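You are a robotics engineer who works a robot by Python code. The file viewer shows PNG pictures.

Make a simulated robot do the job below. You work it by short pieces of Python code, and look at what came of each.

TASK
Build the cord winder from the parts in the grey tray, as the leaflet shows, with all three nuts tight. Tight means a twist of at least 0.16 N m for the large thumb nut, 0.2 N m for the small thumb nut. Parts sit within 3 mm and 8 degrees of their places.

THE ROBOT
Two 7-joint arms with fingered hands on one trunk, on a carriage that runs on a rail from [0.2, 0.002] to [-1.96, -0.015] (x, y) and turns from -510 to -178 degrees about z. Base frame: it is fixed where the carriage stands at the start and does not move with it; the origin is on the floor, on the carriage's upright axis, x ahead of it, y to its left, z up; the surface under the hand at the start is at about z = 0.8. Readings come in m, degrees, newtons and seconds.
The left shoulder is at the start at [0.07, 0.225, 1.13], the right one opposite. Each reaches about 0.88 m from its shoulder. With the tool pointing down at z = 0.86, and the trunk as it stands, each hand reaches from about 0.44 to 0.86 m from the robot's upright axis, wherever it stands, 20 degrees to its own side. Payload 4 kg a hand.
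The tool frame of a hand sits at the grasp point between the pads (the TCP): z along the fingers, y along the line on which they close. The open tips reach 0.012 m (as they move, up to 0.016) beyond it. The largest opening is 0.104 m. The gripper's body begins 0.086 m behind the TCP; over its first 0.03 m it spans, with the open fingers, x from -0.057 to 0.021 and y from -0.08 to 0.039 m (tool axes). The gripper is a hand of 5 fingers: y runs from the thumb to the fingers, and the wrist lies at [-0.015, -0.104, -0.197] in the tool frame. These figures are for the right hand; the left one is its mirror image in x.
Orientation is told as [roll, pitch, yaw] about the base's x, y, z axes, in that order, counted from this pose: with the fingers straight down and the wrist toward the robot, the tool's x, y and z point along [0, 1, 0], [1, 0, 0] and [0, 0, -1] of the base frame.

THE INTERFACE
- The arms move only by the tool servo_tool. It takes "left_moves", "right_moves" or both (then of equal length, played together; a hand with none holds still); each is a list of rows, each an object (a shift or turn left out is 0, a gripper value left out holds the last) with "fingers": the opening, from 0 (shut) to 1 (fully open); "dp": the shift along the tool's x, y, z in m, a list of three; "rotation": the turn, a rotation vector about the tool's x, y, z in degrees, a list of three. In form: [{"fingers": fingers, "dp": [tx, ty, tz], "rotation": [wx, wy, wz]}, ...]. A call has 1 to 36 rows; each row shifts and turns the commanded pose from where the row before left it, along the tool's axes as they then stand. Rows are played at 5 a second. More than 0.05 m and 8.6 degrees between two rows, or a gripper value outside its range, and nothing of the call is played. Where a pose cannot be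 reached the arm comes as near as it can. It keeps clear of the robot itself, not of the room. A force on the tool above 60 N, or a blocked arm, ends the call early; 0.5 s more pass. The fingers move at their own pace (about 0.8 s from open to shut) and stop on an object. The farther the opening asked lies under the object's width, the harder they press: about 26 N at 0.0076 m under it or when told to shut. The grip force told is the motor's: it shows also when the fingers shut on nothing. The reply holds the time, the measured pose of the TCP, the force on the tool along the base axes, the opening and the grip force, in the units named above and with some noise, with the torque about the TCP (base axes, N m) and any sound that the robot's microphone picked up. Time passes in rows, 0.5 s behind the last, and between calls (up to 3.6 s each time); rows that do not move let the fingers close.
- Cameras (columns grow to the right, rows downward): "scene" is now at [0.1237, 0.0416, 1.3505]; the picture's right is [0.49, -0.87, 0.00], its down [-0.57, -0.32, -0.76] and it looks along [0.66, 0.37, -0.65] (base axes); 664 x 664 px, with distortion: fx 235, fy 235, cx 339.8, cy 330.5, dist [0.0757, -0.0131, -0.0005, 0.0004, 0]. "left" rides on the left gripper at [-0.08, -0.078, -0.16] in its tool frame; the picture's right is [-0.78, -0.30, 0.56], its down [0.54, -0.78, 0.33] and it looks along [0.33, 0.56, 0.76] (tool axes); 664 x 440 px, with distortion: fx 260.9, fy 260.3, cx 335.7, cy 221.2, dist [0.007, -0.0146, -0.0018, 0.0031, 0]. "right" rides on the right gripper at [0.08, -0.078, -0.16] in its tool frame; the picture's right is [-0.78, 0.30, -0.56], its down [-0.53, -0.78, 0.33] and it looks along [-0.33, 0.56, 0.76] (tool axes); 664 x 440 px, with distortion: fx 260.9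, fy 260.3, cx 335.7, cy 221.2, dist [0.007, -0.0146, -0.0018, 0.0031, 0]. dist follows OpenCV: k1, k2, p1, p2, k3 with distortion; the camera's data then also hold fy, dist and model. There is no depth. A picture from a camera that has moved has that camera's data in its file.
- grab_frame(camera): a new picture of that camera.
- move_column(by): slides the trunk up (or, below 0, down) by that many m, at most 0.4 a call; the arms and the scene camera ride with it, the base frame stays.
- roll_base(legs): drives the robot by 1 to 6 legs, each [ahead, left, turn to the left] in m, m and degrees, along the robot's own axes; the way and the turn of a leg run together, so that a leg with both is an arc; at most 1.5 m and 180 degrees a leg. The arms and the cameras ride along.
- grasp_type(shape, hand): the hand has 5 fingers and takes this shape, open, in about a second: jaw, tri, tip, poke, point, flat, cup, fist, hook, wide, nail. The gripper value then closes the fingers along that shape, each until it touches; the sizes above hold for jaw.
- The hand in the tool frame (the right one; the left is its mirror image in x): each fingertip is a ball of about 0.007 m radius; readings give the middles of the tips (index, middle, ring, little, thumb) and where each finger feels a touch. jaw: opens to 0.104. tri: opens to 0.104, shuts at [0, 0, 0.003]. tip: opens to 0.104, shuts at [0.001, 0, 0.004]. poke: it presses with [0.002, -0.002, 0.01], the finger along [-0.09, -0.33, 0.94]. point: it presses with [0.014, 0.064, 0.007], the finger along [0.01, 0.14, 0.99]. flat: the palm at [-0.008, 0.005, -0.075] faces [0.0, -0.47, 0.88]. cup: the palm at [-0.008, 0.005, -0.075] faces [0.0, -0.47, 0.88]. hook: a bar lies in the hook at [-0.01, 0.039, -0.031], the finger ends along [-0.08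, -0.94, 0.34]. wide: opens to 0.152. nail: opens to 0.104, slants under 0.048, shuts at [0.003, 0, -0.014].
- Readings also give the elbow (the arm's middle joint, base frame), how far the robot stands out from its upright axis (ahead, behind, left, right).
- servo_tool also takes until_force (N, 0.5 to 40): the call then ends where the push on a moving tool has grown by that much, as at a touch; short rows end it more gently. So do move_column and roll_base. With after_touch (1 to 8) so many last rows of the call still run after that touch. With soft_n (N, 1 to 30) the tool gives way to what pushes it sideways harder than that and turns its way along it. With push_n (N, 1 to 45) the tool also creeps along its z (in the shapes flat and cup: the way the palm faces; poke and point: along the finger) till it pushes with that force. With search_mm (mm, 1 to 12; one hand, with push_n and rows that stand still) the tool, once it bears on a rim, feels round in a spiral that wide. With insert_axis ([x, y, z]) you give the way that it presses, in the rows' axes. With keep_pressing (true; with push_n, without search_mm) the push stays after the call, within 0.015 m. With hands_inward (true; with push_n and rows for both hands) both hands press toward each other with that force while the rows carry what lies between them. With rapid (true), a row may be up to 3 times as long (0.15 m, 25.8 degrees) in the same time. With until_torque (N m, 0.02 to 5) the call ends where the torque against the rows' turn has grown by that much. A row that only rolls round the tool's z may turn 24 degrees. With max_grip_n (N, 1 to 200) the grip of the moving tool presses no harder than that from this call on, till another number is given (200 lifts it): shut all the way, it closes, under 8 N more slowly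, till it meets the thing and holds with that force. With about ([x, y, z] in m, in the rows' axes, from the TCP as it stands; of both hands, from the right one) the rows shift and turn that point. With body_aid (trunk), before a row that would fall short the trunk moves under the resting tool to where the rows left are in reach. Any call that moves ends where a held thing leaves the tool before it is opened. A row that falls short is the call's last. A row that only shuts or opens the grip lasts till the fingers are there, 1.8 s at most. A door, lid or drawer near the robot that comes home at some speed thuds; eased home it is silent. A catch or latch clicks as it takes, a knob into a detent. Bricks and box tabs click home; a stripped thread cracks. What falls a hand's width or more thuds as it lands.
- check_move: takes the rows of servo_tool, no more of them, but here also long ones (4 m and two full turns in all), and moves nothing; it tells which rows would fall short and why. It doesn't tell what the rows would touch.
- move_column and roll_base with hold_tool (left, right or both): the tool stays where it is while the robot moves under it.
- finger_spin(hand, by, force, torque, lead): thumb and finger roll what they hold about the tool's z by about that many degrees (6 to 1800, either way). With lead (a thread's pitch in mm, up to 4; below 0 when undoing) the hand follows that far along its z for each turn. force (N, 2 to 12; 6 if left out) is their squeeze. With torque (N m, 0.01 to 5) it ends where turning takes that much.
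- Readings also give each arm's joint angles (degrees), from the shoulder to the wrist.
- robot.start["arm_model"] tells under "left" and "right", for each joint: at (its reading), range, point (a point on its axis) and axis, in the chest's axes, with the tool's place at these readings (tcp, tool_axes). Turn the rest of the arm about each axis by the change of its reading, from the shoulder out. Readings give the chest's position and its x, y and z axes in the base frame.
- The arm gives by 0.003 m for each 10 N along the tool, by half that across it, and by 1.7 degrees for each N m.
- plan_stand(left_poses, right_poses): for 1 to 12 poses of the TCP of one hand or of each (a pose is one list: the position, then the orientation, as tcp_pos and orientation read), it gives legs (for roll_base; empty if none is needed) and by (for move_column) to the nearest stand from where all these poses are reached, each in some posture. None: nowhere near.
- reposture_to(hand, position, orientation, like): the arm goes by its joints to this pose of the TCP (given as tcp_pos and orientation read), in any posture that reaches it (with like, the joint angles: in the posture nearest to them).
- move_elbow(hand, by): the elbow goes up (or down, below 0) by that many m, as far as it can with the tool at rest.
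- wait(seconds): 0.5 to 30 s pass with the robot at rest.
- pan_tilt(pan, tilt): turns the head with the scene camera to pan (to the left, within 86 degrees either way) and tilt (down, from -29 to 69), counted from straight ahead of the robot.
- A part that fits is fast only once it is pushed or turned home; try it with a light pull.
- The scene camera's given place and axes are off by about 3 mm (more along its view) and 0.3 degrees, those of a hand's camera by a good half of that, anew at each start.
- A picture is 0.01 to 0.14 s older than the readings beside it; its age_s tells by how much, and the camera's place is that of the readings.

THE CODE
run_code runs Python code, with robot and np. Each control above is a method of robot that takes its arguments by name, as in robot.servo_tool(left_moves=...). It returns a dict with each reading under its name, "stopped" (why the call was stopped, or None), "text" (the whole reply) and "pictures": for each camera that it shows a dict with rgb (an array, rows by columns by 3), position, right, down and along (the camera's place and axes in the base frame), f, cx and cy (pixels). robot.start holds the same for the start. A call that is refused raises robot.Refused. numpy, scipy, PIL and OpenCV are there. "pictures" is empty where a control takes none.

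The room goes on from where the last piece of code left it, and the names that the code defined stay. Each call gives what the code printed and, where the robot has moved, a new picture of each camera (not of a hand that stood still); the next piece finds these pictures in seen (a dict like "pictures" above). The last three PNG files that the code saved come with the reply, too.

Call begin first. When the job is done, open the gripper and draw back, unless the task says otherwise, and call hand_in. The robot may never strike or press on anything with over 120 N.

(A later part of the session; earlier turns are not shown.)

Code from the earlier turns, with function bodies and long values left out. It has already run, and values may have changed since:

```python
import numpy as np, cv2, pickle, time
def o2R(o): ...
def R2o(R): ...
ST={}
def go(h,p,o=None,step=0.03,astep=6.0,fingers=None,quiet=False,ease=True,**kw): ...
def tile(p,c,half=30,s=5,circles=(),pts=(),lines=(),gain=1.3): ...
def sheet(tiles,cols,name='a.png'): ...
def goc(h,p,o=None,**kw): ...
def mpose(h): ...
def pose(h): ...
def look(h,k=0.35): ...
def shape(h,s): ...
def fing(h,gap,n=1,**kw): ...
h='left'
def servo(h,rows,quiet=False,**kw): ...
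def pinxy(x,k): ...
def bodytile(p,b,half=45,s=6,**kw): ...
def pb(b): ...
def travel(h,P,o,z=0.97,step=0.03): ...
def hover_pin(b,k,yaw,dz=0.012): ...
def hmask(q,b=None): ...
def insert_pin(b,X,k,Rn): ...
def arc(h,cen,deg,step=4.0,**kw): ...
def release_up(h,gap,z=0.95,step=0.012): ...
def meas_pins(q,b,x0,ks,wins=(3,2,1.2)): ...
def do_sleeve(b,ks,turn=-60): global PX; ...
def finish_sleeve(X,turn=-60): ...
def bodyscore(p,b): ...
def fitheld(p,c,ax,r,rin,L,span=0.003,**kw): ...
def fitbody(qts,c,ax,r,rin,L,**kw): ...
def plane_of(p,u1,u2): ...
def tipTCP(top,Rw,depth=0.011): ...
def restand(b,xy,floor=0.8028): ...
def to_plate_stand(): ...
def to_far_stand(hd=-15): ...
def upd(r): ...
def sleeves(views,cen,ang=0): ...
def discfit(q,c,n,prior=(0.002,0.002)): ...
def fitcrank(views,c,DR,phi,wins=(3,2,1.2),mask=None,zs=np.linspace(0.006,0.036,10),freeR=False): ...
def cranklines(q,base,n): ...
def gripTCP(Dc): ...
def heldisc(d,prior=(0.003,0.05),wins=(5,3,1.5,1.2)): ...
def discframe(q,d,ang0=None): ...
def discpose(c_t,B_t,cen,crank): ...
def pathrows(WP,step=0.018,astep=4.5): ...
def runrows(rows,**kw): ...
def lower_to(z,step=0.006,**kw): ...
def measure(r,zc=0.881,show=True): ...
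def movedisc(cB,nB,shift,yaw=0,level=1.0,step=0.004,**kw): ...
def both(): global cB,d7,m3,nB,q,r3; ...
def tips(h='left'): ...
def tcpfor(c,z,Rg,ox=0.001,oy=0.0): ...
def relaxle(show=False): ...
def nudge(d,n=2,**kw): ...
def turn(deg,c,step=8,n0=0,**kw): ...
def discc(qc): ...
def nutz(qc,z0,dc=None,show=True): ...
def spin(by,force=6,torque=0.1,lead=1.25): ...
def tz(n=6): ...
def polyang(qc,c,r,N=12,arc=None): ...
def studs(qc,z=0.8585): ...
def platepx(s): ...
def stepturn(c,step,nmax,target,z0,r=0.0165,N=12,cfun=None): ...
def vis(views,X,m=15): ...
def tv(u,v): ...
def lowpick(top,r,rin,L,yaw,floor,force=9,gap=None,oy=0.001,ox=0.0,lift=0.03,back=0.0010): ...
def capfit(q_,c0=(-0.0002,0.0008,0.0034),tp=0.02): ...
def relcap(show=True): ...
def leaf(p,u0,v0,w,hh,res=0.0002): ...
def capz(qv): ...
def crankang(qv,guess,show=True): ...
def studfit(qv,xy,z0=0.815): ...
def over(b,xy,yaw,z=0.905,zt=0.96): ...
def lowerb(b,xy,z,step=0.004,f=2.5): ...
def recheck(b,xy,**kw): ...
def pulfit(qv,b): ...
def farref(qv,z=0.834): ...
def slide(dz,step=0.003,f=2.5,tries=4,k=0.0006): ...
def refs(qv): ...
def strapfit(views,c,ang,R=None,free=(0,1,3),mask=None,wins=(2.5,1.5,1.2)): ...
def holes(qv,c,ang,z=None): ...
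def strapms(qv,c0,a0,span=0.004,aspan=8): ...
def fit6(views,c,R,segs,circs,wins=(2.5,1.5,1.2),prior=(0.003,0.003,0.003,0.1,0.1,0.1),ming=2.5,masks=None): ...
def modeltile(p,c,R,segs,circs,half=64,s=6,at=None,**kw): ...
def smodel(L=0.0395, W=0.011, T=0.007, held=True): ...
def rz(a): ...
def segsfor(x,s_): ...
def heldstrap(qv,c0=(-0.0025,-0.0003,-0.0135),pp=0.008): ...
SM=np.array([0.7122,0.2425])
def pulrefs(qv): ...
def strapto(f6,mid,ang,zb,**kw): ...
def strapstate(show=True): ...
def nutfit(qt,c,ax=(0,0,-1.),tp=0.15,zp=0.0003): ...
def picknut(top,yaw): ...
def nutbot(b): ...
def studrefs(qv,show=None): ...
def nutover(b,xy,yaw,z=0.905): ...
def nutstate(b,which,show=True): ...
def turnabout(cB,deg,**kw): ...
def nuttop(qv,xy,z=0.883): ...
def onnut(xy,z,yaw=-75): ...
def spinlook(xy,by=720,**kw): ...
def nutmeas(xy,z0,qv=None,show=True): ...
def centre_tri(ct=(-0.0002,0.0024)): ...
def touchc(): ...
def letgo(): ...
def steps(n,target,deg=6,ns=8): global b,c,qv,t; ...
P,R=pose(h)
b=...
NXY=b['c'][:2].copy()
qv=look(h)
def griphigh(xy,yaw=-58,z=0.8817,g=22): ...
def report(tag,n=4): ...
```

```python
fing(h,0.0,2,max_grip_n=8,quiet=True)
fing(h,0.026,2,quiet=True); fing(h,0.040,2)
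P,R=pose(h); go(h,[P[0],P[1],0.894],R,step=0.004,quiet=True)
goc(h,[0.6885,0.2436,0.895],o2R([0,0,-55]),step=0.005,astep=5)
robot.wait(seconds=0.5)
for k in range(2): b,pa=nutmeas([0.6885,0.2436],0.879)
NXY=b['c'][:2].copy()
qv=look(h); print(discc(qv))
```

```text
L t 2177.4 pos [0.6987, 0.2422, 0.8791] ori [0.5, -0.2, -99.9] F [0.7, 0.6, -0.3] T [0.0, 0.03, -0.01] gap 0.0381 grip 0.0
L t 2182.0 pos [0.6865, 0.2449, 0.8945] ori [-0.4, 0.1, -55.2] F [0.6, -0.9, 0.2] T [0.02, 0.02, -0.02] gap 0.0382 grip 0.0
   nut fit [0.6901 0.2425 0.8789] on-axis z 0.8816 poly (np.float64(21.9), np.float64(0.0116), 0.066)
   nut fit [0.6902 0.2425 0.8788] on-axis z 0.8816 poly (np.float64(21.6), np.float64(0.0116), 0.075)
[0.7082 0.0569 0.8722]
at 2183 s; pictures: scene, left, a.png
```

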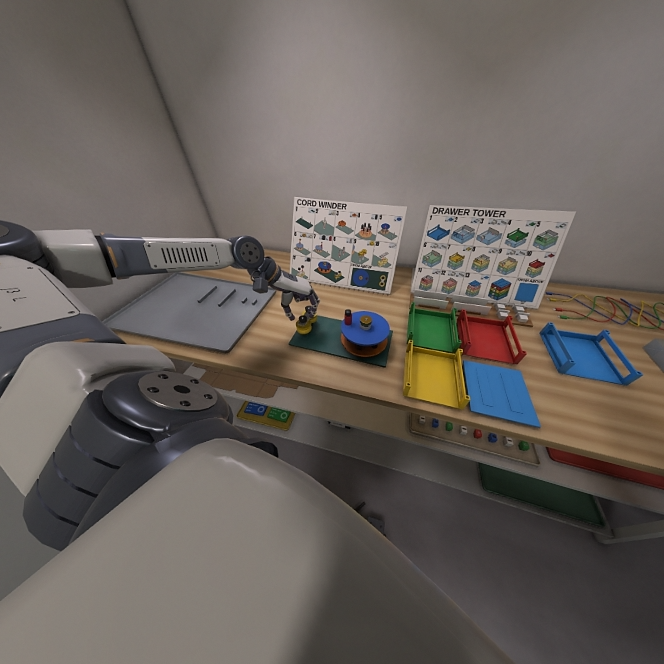

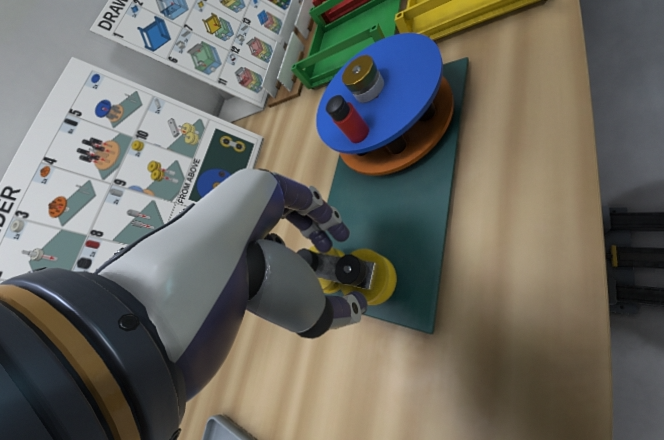

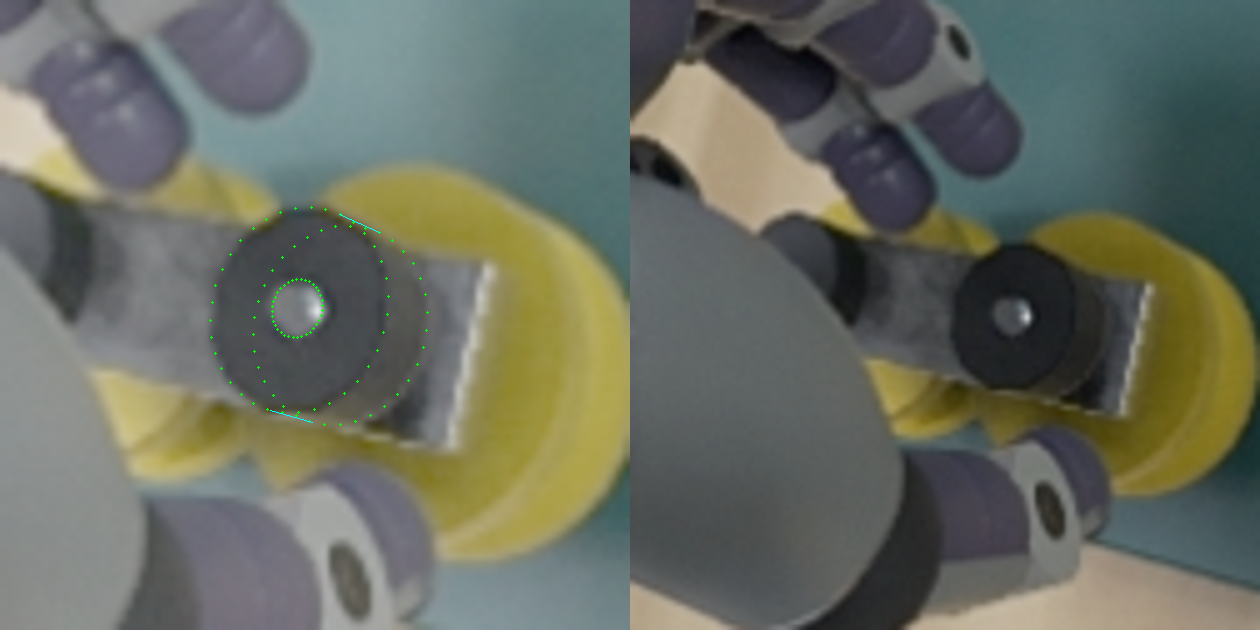

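```python
def brisk(xy,yaw=-68,z=0.8812,deg=24,ct=(-0.0004,0.0020),g=25):
    Rg=o2R([0,0,yaw]); ct=np.r_[ct,0]
    tgt=np.r_[xy,z]-Rg@ct
    goc(h,tgt+[0,0,0.007],Rg,step=0.005,astep=5,quiet=True)
    go(h,tgt,Rg,step=0.003,until_force=2.5,quiet=True)
    robot.wait(seconds=0.5)
    qv=look(h); bt=nutfit(qv['tool'],ct+[0,0,0.002],(0,0,-1.),tp=0.01,zp=0.001); pb(bt)
    fing(h,0.0,6,max_grip_n=6,quiet=True); print('touch',ST['left_touch'],ST['left_ft_force'])
    r=servo(h,[{'fingers':0.0}]*3,max_grip_n=g); print('touch',ST['left_touch'])
    n=int(deg/4)
    r=servo(h,[{'rotation':[0,0,4.0],'dp':[0,0,0.0012/n]}]*n,about=[0.0003,0.0013,0.0035],until_torque=0.33); print('touch',ST['left_touch'])
    t,c,qv,b=report('held',4)
    sheet([bodytile(qv['tool'],b,45,7,gain=2.0),tile(qv,np.r_[SM,0.865],63,5)],2,name='b.png')
    letgo()
    P,R=pose(h); go(h,[P[0],P[1],0.894],R,step=0.004,quiet=True)
    goc(h,[xy[0],xy[1],0.895],o2R([0,0,-55 if xy[0]<0.71 else -75]),step=0.005,astep=5,quiet=True)
    robot.wait(seconds=0.5)
    for k in range(2): b,pa=nutmeas(xy,0.879)
    print('disc',discc(look(h)),ST.get('heard'))
    return b
fing(h,0.036,2,quiet=True)
b=brisk([0.6897,0.2430])
```

```text
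top [-0.33  0.75  1.99] bot [-0.28  0.74 11.29] tilt [-0.35  0.06] 0.17
touch [[-0.0058, 0.0098, 0.0038], [0.0069, 0.0106, 0.0038], None, None, [0.0, -0.0114, 0.003]] [0.3, -0.5, -0.2]
L t 2189.6 pos [0.6902, 0.2446, 0.8818] ori [0.1, -0.2, -67.8] F [0.5, -0.7, -0.2] T [0.01, -0.02, 0.07] gap 0.0166 grip 17.5
touch [[-0.0084, 0.0105, 0.0029], [0.0058, 0.0102, 0.0048], None, None, [-0.0003, -0.0109, 0.0033]]
L t 2191.3 pos [0.6906, 0.2455, 0.8808] ori [0.2, 0.1, -91.8] F [3.0, 1.6, 0.8] T [-0.02, -0.02, 0.09] gap 0.0141 grip 25.4
touch [[-0.0064, 0.0111, 0.0043], [0.0082, 0.0099, 0.0031], None, None, [-0.0029, -0.009, 0.0019]]
held yaw -91.8 z 0.8807 Tz 0.152 sd 0.038 F [2.2 1.5 1.5] grip 24.8 nut [0.6891 0.2429] poly 21.1 0.203 touch z [2.5, 3.6, None, None, 1.7]
L t 2197.7 pos [0.6905, 0.2462, 0.8824] ori [0.2, 0.0, -86.0] F [-0.4, -0.5, 0.2] T [-0.02, 0.02, -0.01] gap 0.0365 grip 0.0
   nut fit [0.6901 0.2429 0.8783] on-axis z 0.8789 poly (np.float64(23.2), np.float64(0.0116), 0.094)
   nut fit [0.6901 0.2429 0.8782] on-axis z 0.8789 poly (np.float64(23.3), np.float64(0.0116), 0.108)
disc [0.7081 0.0574 0.8716] snap
at 2202 s; pictures: scene, b.png, a.png
```

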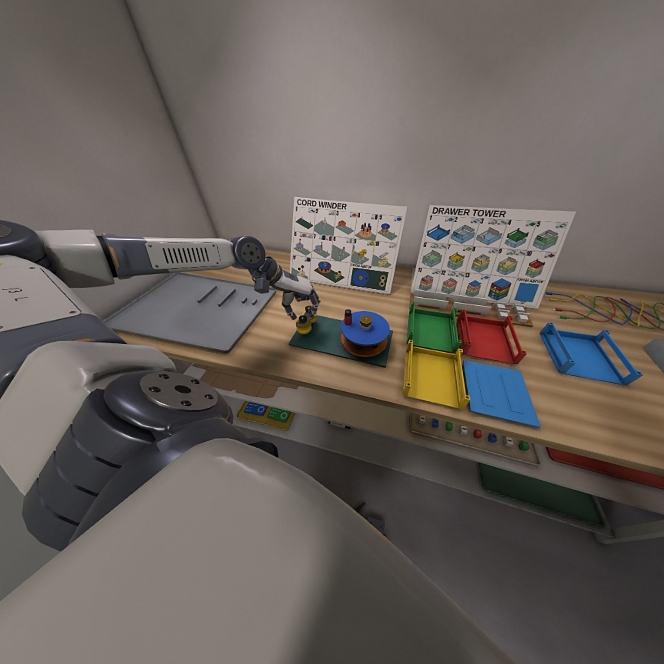

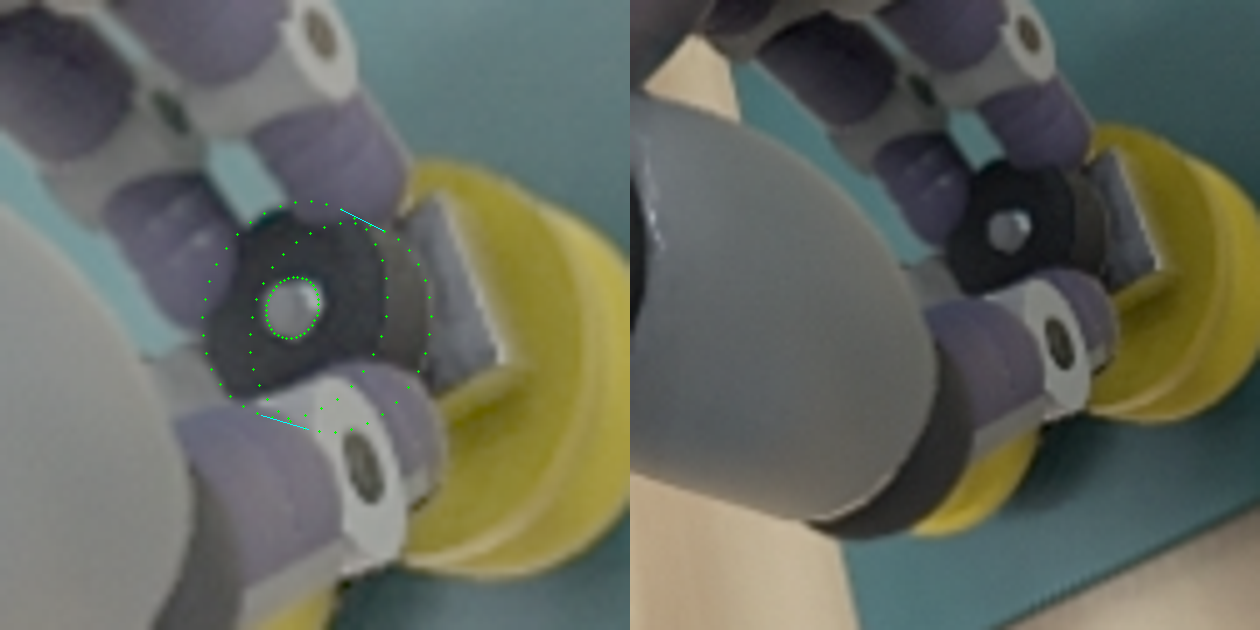

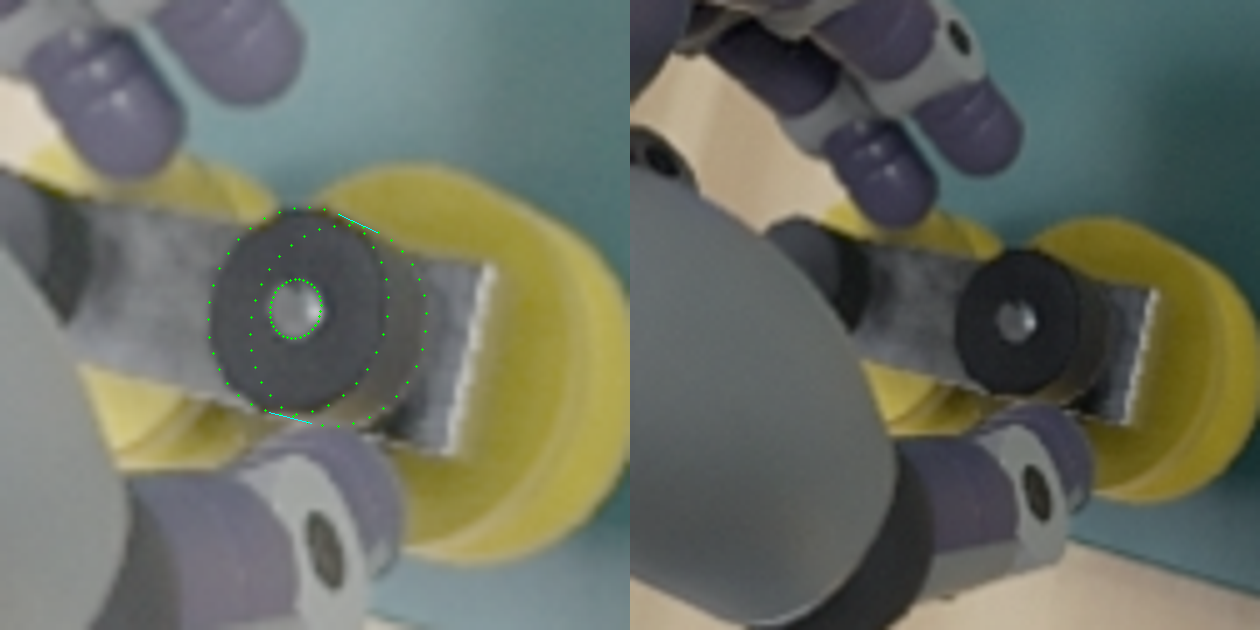

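```python
def gripdeep(xy,yaw=-70,z=0.8797,g=24,ct=(-0.0011,0.0016),push=6):
    Rg=o2R([0,0,yaw]); ct=np.r_[ct,0]
    tgt=np.r_[xy,z]-Rg@ct
    goc(h,tgt+[0,0,0.008],Rg,step=0.005,astep=5,quiet=True)
    go(h,tgt,Rg,step=0.003,until_force=2.5,quiet=True)
    robot.wait(seconds=0.5)
    qv=look(h); bt=nutfit(qv['tool'],ct+[0,0,0.0005],(0,0,-1.),tp=0.01,zp=0.001); pb(bt)
    fing(h,0.0,6,max_grip_n=6,quiet=True); report('6N',2)
    fing(h,0.0,3,max_grip_n=14,quiet=True)
    fing(h,0.0,3,max_grip_n=g,quiet=True)
    servo(h,[{}]*5,push_n=push,quiet=True); t,c,qv,b=report('push',3); print(ST['left_touch'])
gripdeep([0.6898,0.2431])
steps(4,0.27,deg=6.5,ns=6)
```

```text
top [-0.92  1.26  0.42] bot [-0.76  1.22  9.72] tilt [-0.96  0.23] 0.19
6N yaw -70.1 z 0.8799 Tz -0.014 sd 0.025 F [ 0.9 -2.4  0.2] grip 6.0 nut [0.6894 0.244 ] poly 23.0 0.135 touch z [5.4, 4.6, None, None, 2.4]
push yaw -70.1 z 0.8789 Tz -0.089 sd 0.008 F [ 0.8 -2.1  6.3] grip 24.3 nut [0.6894 0.2433] poly 25.9 0.127 touch z [3.5, 5.1, None, None, 3.2]
[[-0.0072, 0.0086, 0.0035], [0.0066, 0.0091, 0.0051], None, None, [-0.0002, -0.012, 0.0032]]
   first T 0.02 0 yaw -76.4 z 0.8787 Tz 0.052 sd 0.043 F [ 3.2 -1.3  6.8] grip 23.7 nut [0.6893 0.2431] poly 22.1 0.128 touch z [3.9, 4.4, None, None, 2.4]
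   first T 0.04 1 yaw -82.9 z 0.8785 Tz 0.031 sd 0.017 F [ 1.3 -0.8  6.9] grip 24.5 nut [0.689  0.2433] poly 21.8 0.141 touch z [3.8, 5.8, None, None, 2.0]
   first T 0.14 2 yaw -89.5 z 0.8786 Tz 0.099 sd 0.044 F [ 1.6 -1.3  6.8] grip 23.8 nut [0.69   0.2432] poly 23.7 0.126 touch z [3.6, 5.1, None, None, 1.7]
   first T 0.19 3 yaw -95.8 z 0.8783 Tz 0.233 sd 0.055 F [-0.4 -2.3  4.8] grip 23.9 nut [0.6896 0.2432] poly 17.0 0.146 touch z [4.1, 5.5, None, None, 2.3]
      disc [0.7072 0.0577 0.8719] [[-0.0083, 0.0082, 0.0041], [0.0082, 0.0105, 0.0055], None, None, [0.0042, -0.0099, 0.0023]] snap
at 2230 s; pictures: scene, left, a.png
```

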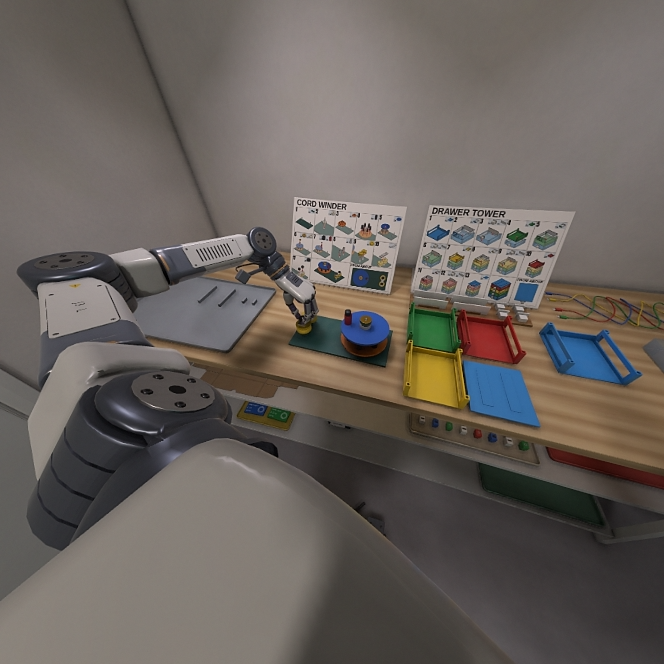

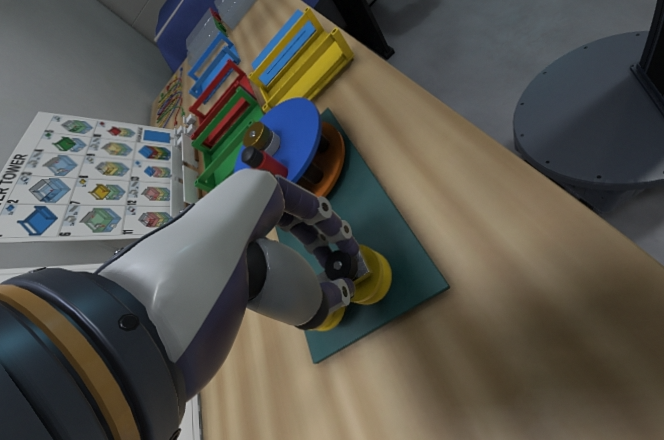

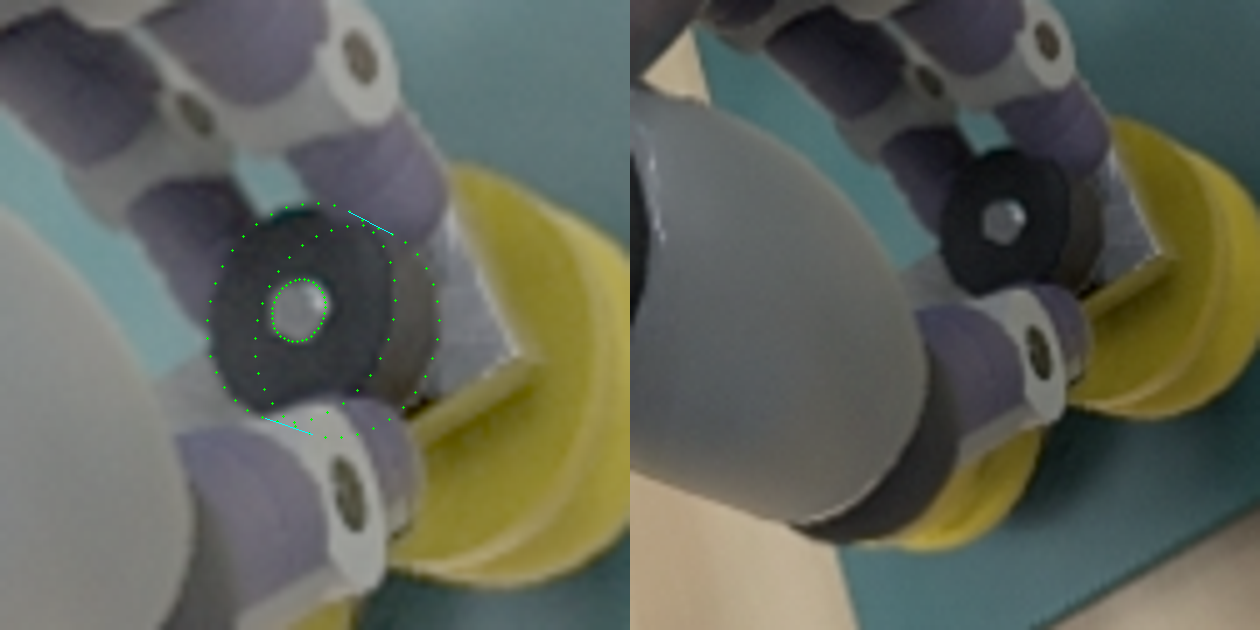

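```python
steps(2,0.265,deg=5.5,ns=8)
```

```text
first T 0.31 0 yaw -101.4 z 0.8783 Tz 0.204 sd 0.039 F [ 1.9 -2.3  5.2] grip 23.8 nut [0.6889 0.2436] poly 18.2 0.15 touch z [4.8, 4.4, None, None, 2.2]
   first T 0.18 1 yaw -106.8 z 0.8782 Tz 0.175 sd 0.053 F [ 2.9 -3.   4.9] grip 23.9 nut [0.6885 0.2438] poly 19.5 0.152 touch z [4.5, 5.0, None, None, 1.5]
      disc [0.7061 0.06   0.8735] [[-0.0051, 0.012, 0.0045], [0.0058, 0.009, 0.005], None, None, [0.0002, -0.0113, 0.0015]] snap
at 2240 s; pictures: scene, left, a.png
```

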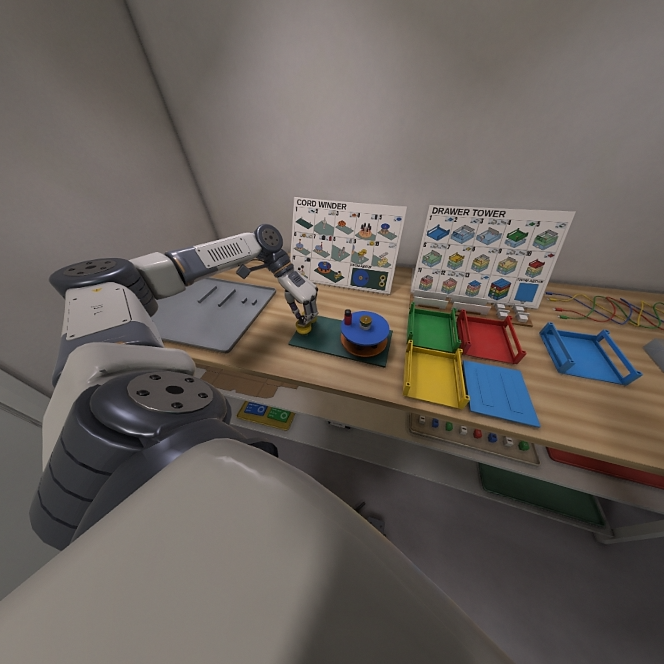

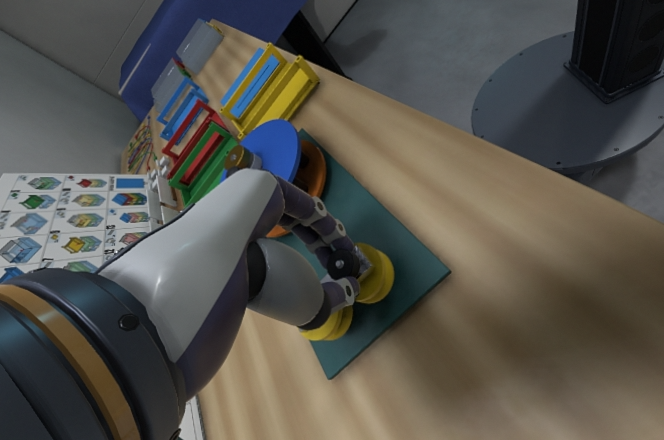

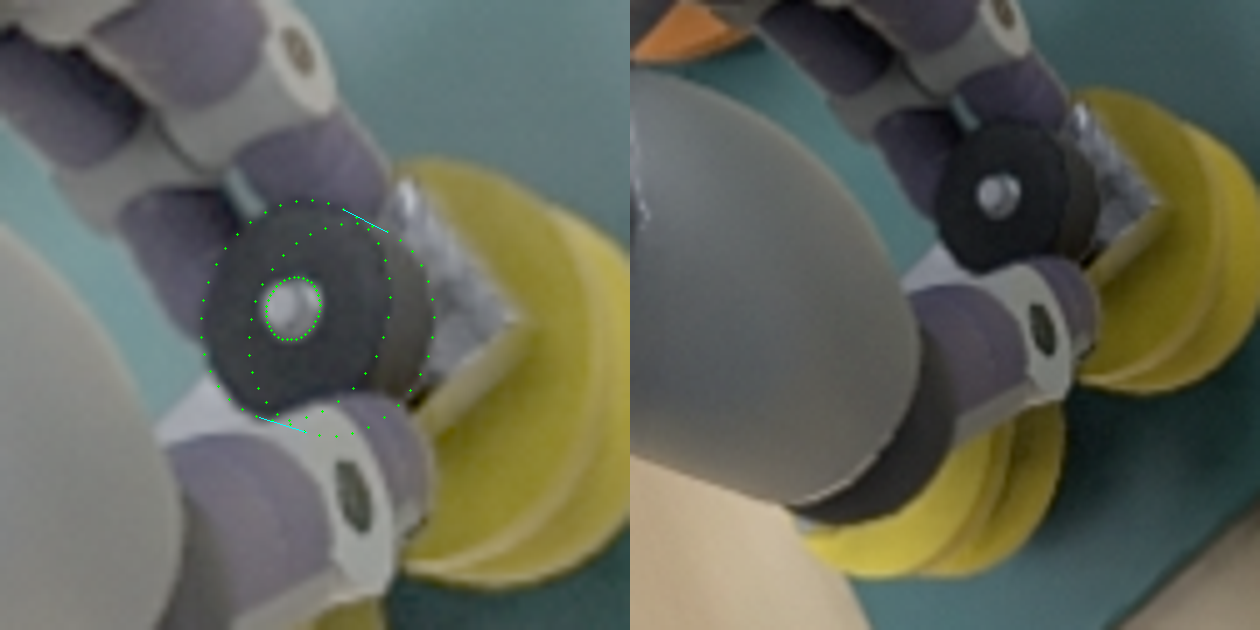

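```python
def done(xy):
    letgo()
    P,R=pose(h); go(h,[P[0],P[1],0.894],R,step=0.004,quiet=True)
    goc(h,[xy[0],xy[1],0.896],o2R([0,0,-55 if xy[0]<0.71 else -75]),step=0.005,astep=5,quiet=True)
    robot.wait(seconds=0.5)
    for k in range(2): b,pa=nutmeas(xy,0.879)
    print('disc',discc(look(h)),ST.get('heard')); return b
b=done([0.6897,0.2431])
P,R=pose(h); go(h,[P[0],P[1],0.905],R,step=0.006,quiet=True)
goc(h,[0.7388,0.2416,0.905],o2R([0,0,-75]),step=0.012,astep=5)
robot.wait(seconds=0.5)
for k in range(2): b,pa=nutmeas([0.7388,0.2416],0.879)
FXY=b['c'][:2].copy()
```

```text
L t 2246.1 pos [0.6927, 0.2338, 0.881] ori [0.5, -0.8, -101.4] F [1.8, 1.1, 1.5] T [0.03, -0.01, -0.01] gap 0.0345 grip 0.0
   nut fit [0.6903 0.2435 0.8784] on-axis z 0.8793 poly (np.float64(18.2), np.float64(0.0116), 0.107)
   nut fit [0.6903 0.2435 0.8785] on-axis z 0.8793 poly (np.float64(18.3), np.float64(0.0116), 0.112)
disc [0.7083 0.0579 0.8717] snap
L t 2255.4 pos [0.7377, 0.2424, 0.9032] ori [-0.2, 0.1, -74.9] F [-0.2, 0.2, 0.4] T [-0.02, 0.02, -0.02] gap 0.0342 grip 0.1
   nut fit [0.7391 0.2413 0.8785] on-axis z 0.8791 poly (np.float64(5.5), np.float64(0.0117), 0.132)
   nut fit [0.739  0.2413 0.8785] on-axis z 0.8791 poly (np.float64(5.2), np.float64(0.0117), 0.123)
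at 2256 s; pictures: scene, left, a.png
```

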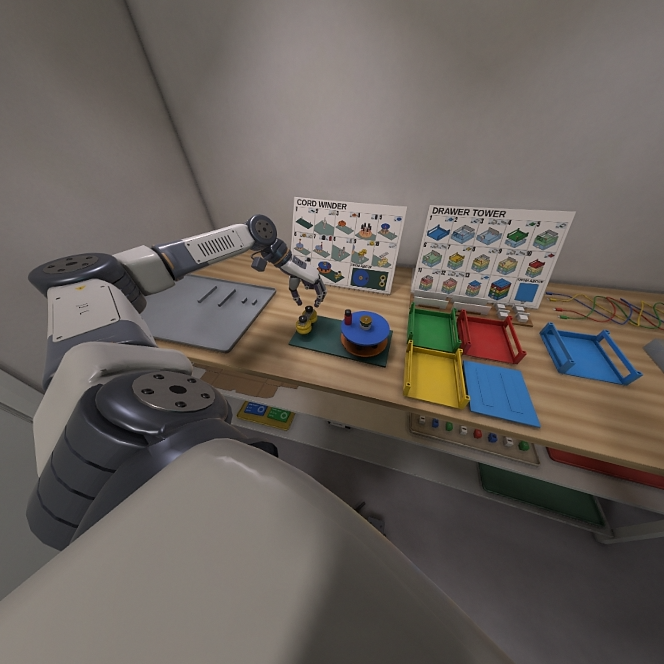

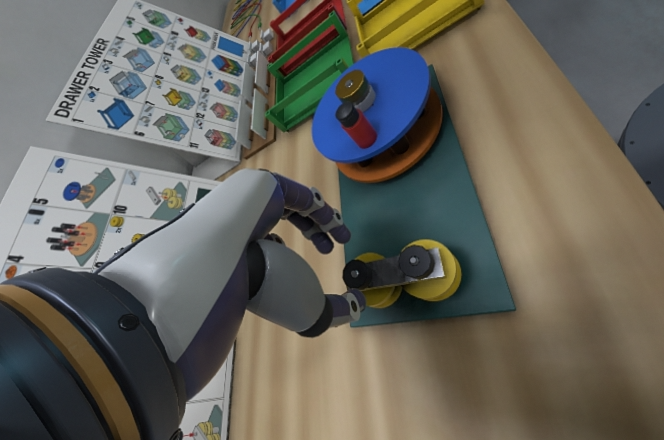

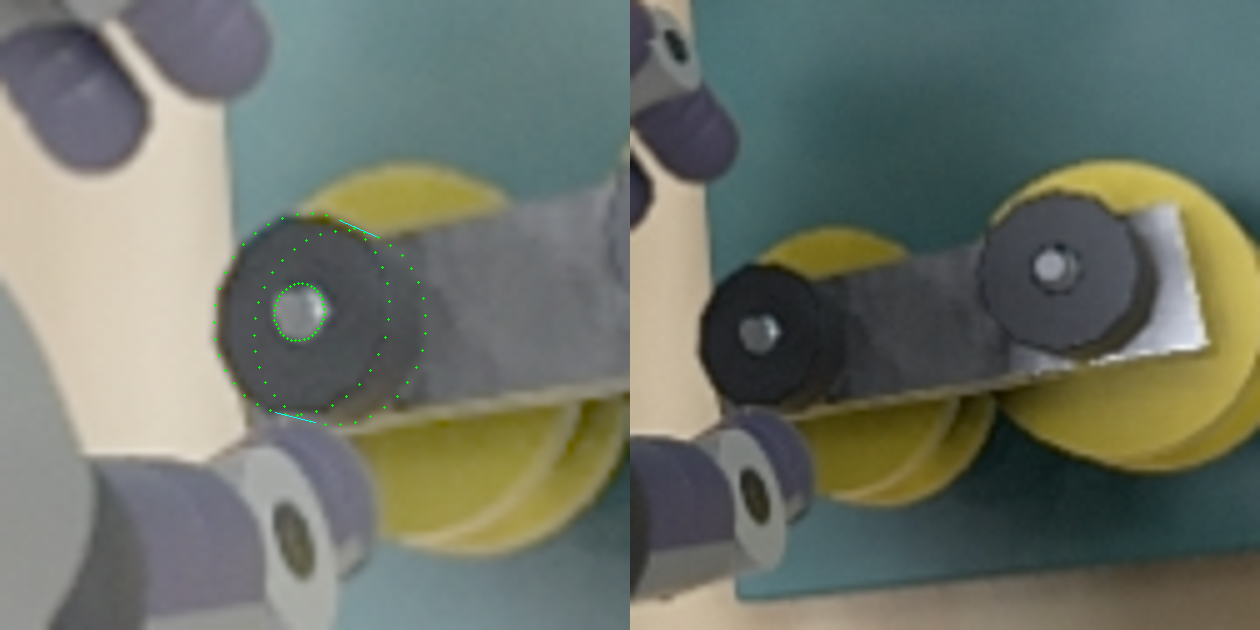

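```python
fing(h,0.036,2,quiet=True)
gripdeep(FXY+[-0.0003,0.0003],yaw=-66)
steps(5,0.27,deg=6.5,ns=6)
```

```text
top [-1.18  1.4   0.56] bot [-1.15  1.5   9.86] tilt [-0.2  -0.64] 0.2
6N yaw -65.9 z 0.8801 Tz 0.001 sd 0.0 F [-0.3 -1.2 -0. ] grip 5.9 nut [0.7391 0.242 ] poly 6.0 0.116 touch z [3.8, 4.0, None, None, 3.2]
push yaw -65.7 z 0.8788 Tz 0.057 sd 0.009 F [-3.3 -1.1  6.4] grip 24.1 nut [0.7386 0.2409] poly 4.8 0.13 touch z [3.9, 3.9, None, None, 3.2]
[[-0.0072, 0.0087, 0.0039], [0.008, 0.0101, 0.0039], None, None, [0.0013, -0.0104, 0.0032]]
   first T 0.05 0 yaw -72.2 z 0.8776 Tz -0.016 sd 0.044 F [ 2.4 -1.6  4.9] grip 23.7 nut [0.7386 0.2408] poly 0.7 0.155 touch z [4.1, 2.3, None, None, 1.2]
   first T -0.02 1 yaw -78.3 z 0.8772 Tz 0.116 sd 0.031 F [5.7 1.5 3.4] grip 24.1 nut [0.7451 0.2419] poly 27.1 0.565 touch z [4.2, 1.3, None, None, 1.7]
   first T 0.22 2 yaw -84.5 z 0.8778 Tz 0.228 sd 0.026 F [7.9 2.3 3. ] grip 23.7 nut [0.7402 0.244 ] poly 11.6 0.47 touch z [4.6, 3.0, None, None, 1.8]
   first T 0.23 3 yaw -91.2 z 0.8768 Tz 0.223 sd 0.007 F [8.5 3.1 3.5] grip 24.0 nut [0.7414 0.2439] poly 8.5 0.373 touch z [5.3, 1.3, None, None, 2.1]
   first T 0.06 4 yaw -98.1 z 0.8773 Tz 0.117 sd 0.063 F [11.8 -7.9  3.1] grip 23.7 nut [0.7423 0.2366] poly 27.2 0.328 touch z [4.9, None, None, None, None]
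      disc [0.7081 0.0568 0.8721] [[-0.0062, 0.0079, 0.0049], None, None, None, None] snap
at 2288 s; pictures: scene, left, a.png
```

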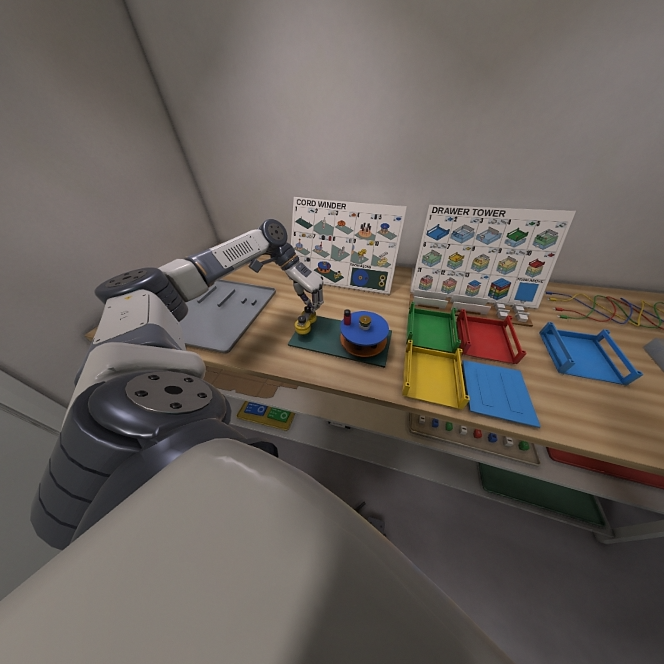

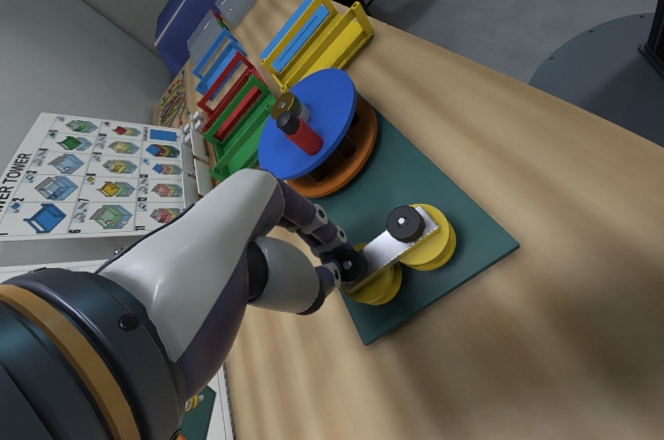

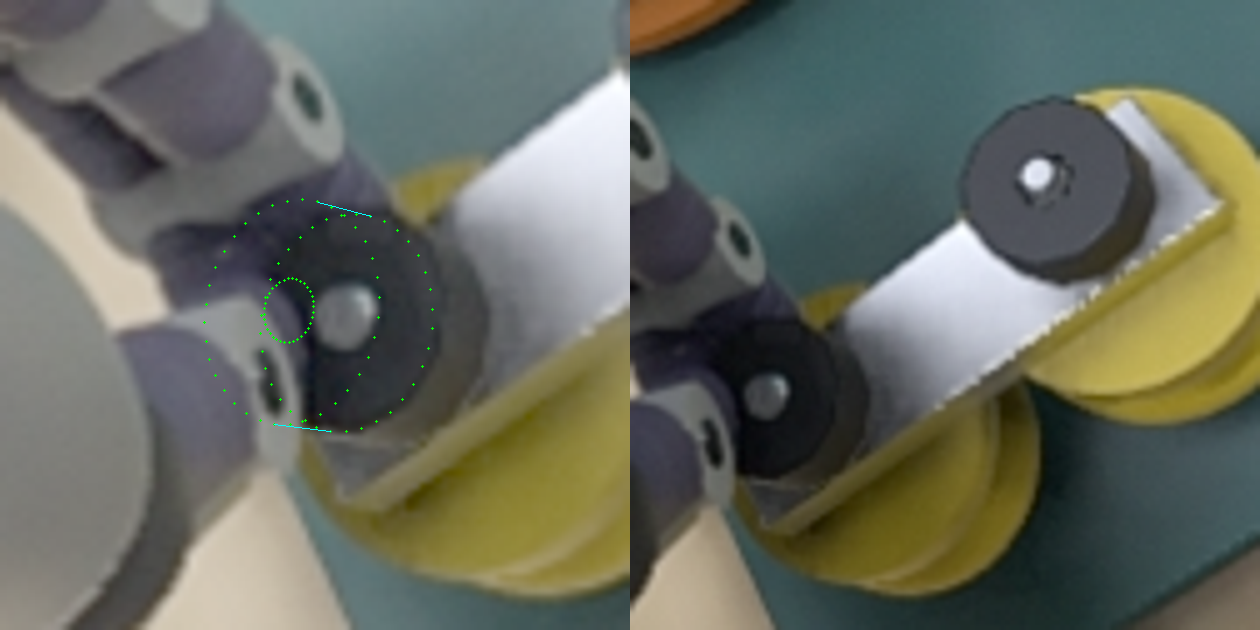

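```python
P,R=pose(h); print(P, mpose(h)[0])
go(h,P+[0.007,-0.005,0.002],R,step=0.002)
P,R=pose(h); go(h,[P[0],P[1],0.905],R,step=0.005,until_force=5)
fing(h,0.036,3,max_grip_n=8)
goc(h,[0.7388,0.2416,0.903],o2R([0,0,-75]),step=0.008,astep=5)
robot.wait(seconds=0.5)
for k in range(2): b,pa=nutmeas([0.7375,0.2420],0.879)
FXY=b['c'][:2].copy(); qv=look(h); print(discc(qv)); studrefs(qv)
```

```text
[0.7391 0.2424 0.8791] [0.745  0.2387 0.8773]
L t 2289.7 pos [0.7457, 0.2317, 0.877] ori [0.1, -0.4, -98.6] F [1.1, -12.2, 0.1] T [-0.04, -0.04, 0.07] gap 0.0 grip 24.1
L t 2291.3 pos [0.7476, 0.2301, 0.8832] ori [0.1, -0.5, -98.5] F [-1.2, -7.7, -0.5] T [-0.03, -0.03, 0.06] gap 0.0 grip 24.5
  > stopped in row 5 (left hand): FORCE
L t 2293.2 pos [0.7454, 0.2317, 0.8833] ori [0.1, -0.5, -98.5] F [0.2, -0.5, -0.7] T [0.03, 0.01, 0.02] gap 0.0361 grip 0.1
L t 2295.1 pos [0.7411, 0.2433, 0.9014] ori [-0.2, 0.0, -75.2] F [0.1, 0.3, -0.3] T [-0.02, 0.0, 0.0] gap 0.036 grip 0.0
   nut fit [0.737  0.2419 0.8786] on-axis z 0.878 poly (np.float64(4.0), np.float64(0.0117), 0.081)
   nut fit [0.737  0.242  0.8787] on-axis z 0.878 poly (np.float64(3.9), np.float64(0.0116), 0.074)
[0.7071 0.0581 0.8726]
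  pulleys far [0.7371 0.2419 0.856 ] (0.08, 46) near [0.6877 0.2438 0.856 ] (0.14, 79)
at 2296 s; pictures: scene, left, a.png
```

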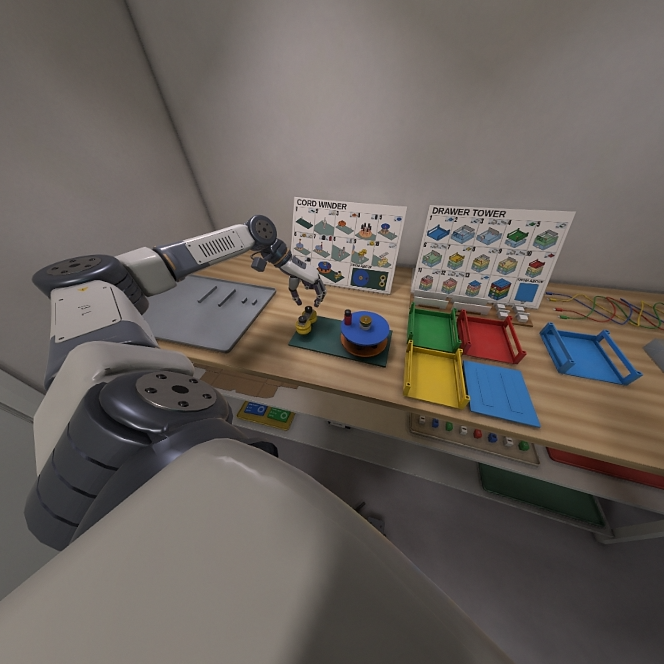

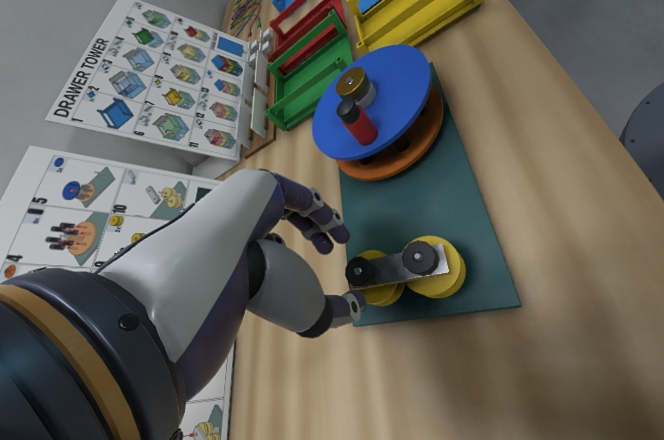

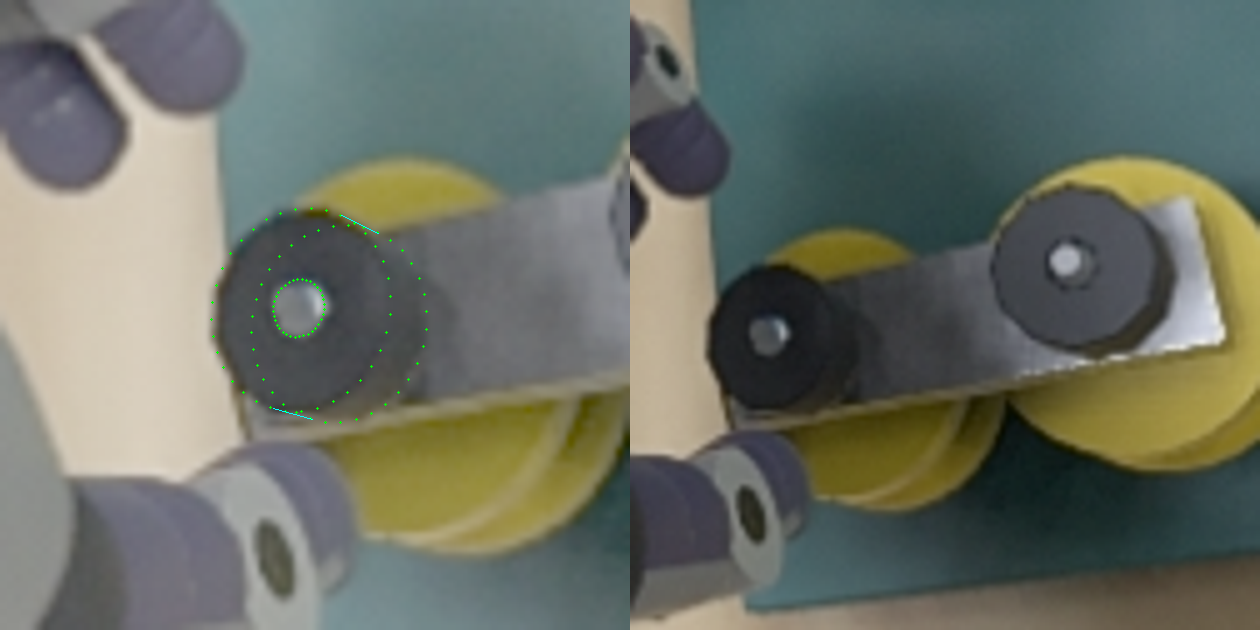

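```python
P,R=pose(h); go(h,[P[0],P[1],0.945],R,step=0.012,quiet=True)
shape(h,'tri'); fing(h,0.036,3,max_grip_n=200,quiet=True); print(ST['left_fingertips'])
Rg=o2R([0,0,-73]); ct=np.array([-0.0011,0.0019,0])
tgt=np.r_[FXY,0.8802]-Rg@ct
goc(h,tgt+[0,0,0.012],Rg,step=0.008,astep=5,quiet=True)
go(h,tgt,Rg,step=0.003,until_force=2.5); robot.wait(seconds=0.5)
qv=look(h); bt=nutfit(qv['tool'],ct+[0,0,0.0005],(0,0,-1.),tp=0.01,zp=0.001); pb(bt)
fing(h,0.0,6,max_grip_n=6,quiet=True); report('6N'); print(ST['left_touch'])
fing(h,0.0,3,max_grip_n=14,quiet=True); report('14N'); print(ST['left_touch'])
fing(h,0.0,3,max_grip_n=22,quiet=True); t,c,qv,b=report('22N'); print(ST['left_touch'])
sheet([bodytile(qv['tool'],b,45,7,gain=2.0),tile(qv,np.r_[SM,0.865],63,5)],2)
```

```text
[[-0.0089, 0.0251, 0.004], [0.0085, 0.0246, 0.0036], [0.0249, -0.0072, -0.0547], [0.0361, -0.0075, -0.0613], [-0.0002, -0.026, 0.0026]]
L t 2304.4 pos [0.7362, 0.2451, 0.8801] ori [0.0, 0.2, -73.0] F [-0.6, 0.3, 0.0] T [-0.03, 0.0, 0.01] gap 0.0363 grip 0.0
  top [-1.85  1.69  0.67] bot [-1.84  1.72  9.97] tilt [-0.04 -0.18] 0.2
6N yaw -72.9 z 0.8807 Tz 0.016 sd 0.011 F [ 1.2 -2.3  0. ] grip 6.0 nut [0.7361 0.2425] poly 6.0 0.165 touch z [3.9, 2.8, None, None, 3.1]
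[[-0.0083, 0.0098, 0.0039], [0.0058, 0.0101, 0.0028], None, None, [-0.0012, -0.0106, 0.0031]]
14N yaw -73.0 z 0.8808 Tz -0.027 sd 0.016 F [ 1.5 -2.3  0.2] grip 14.4 nut [0.736  0.2424] poly 5.9 0.172 touch z [5.4, 4.5, None, None, 3.4]
[[-0.0078, 0.0105, 0.0054], [0.0073, 0.0098, 0.0045], None, None, [-0.0013, -0.0108, 0.0034]]
22N yaw -73.0 z 0.8801 Tz -0.051 sd 0.016 F [ 0.2 -2.2 -0.2] grip 21.9 nut [0.7362 0.2427] poly 0.6 0.212 touch z [4.9, 3.7, None, None, 2.3]
[[-0.0076, 0.0109, 0.0049], [0.0077, 0.0092, 0.0037], None, None, [-0.001, -0.0105, 0.0023]]
at 2315 s; pictures: scene, left, a.png
```

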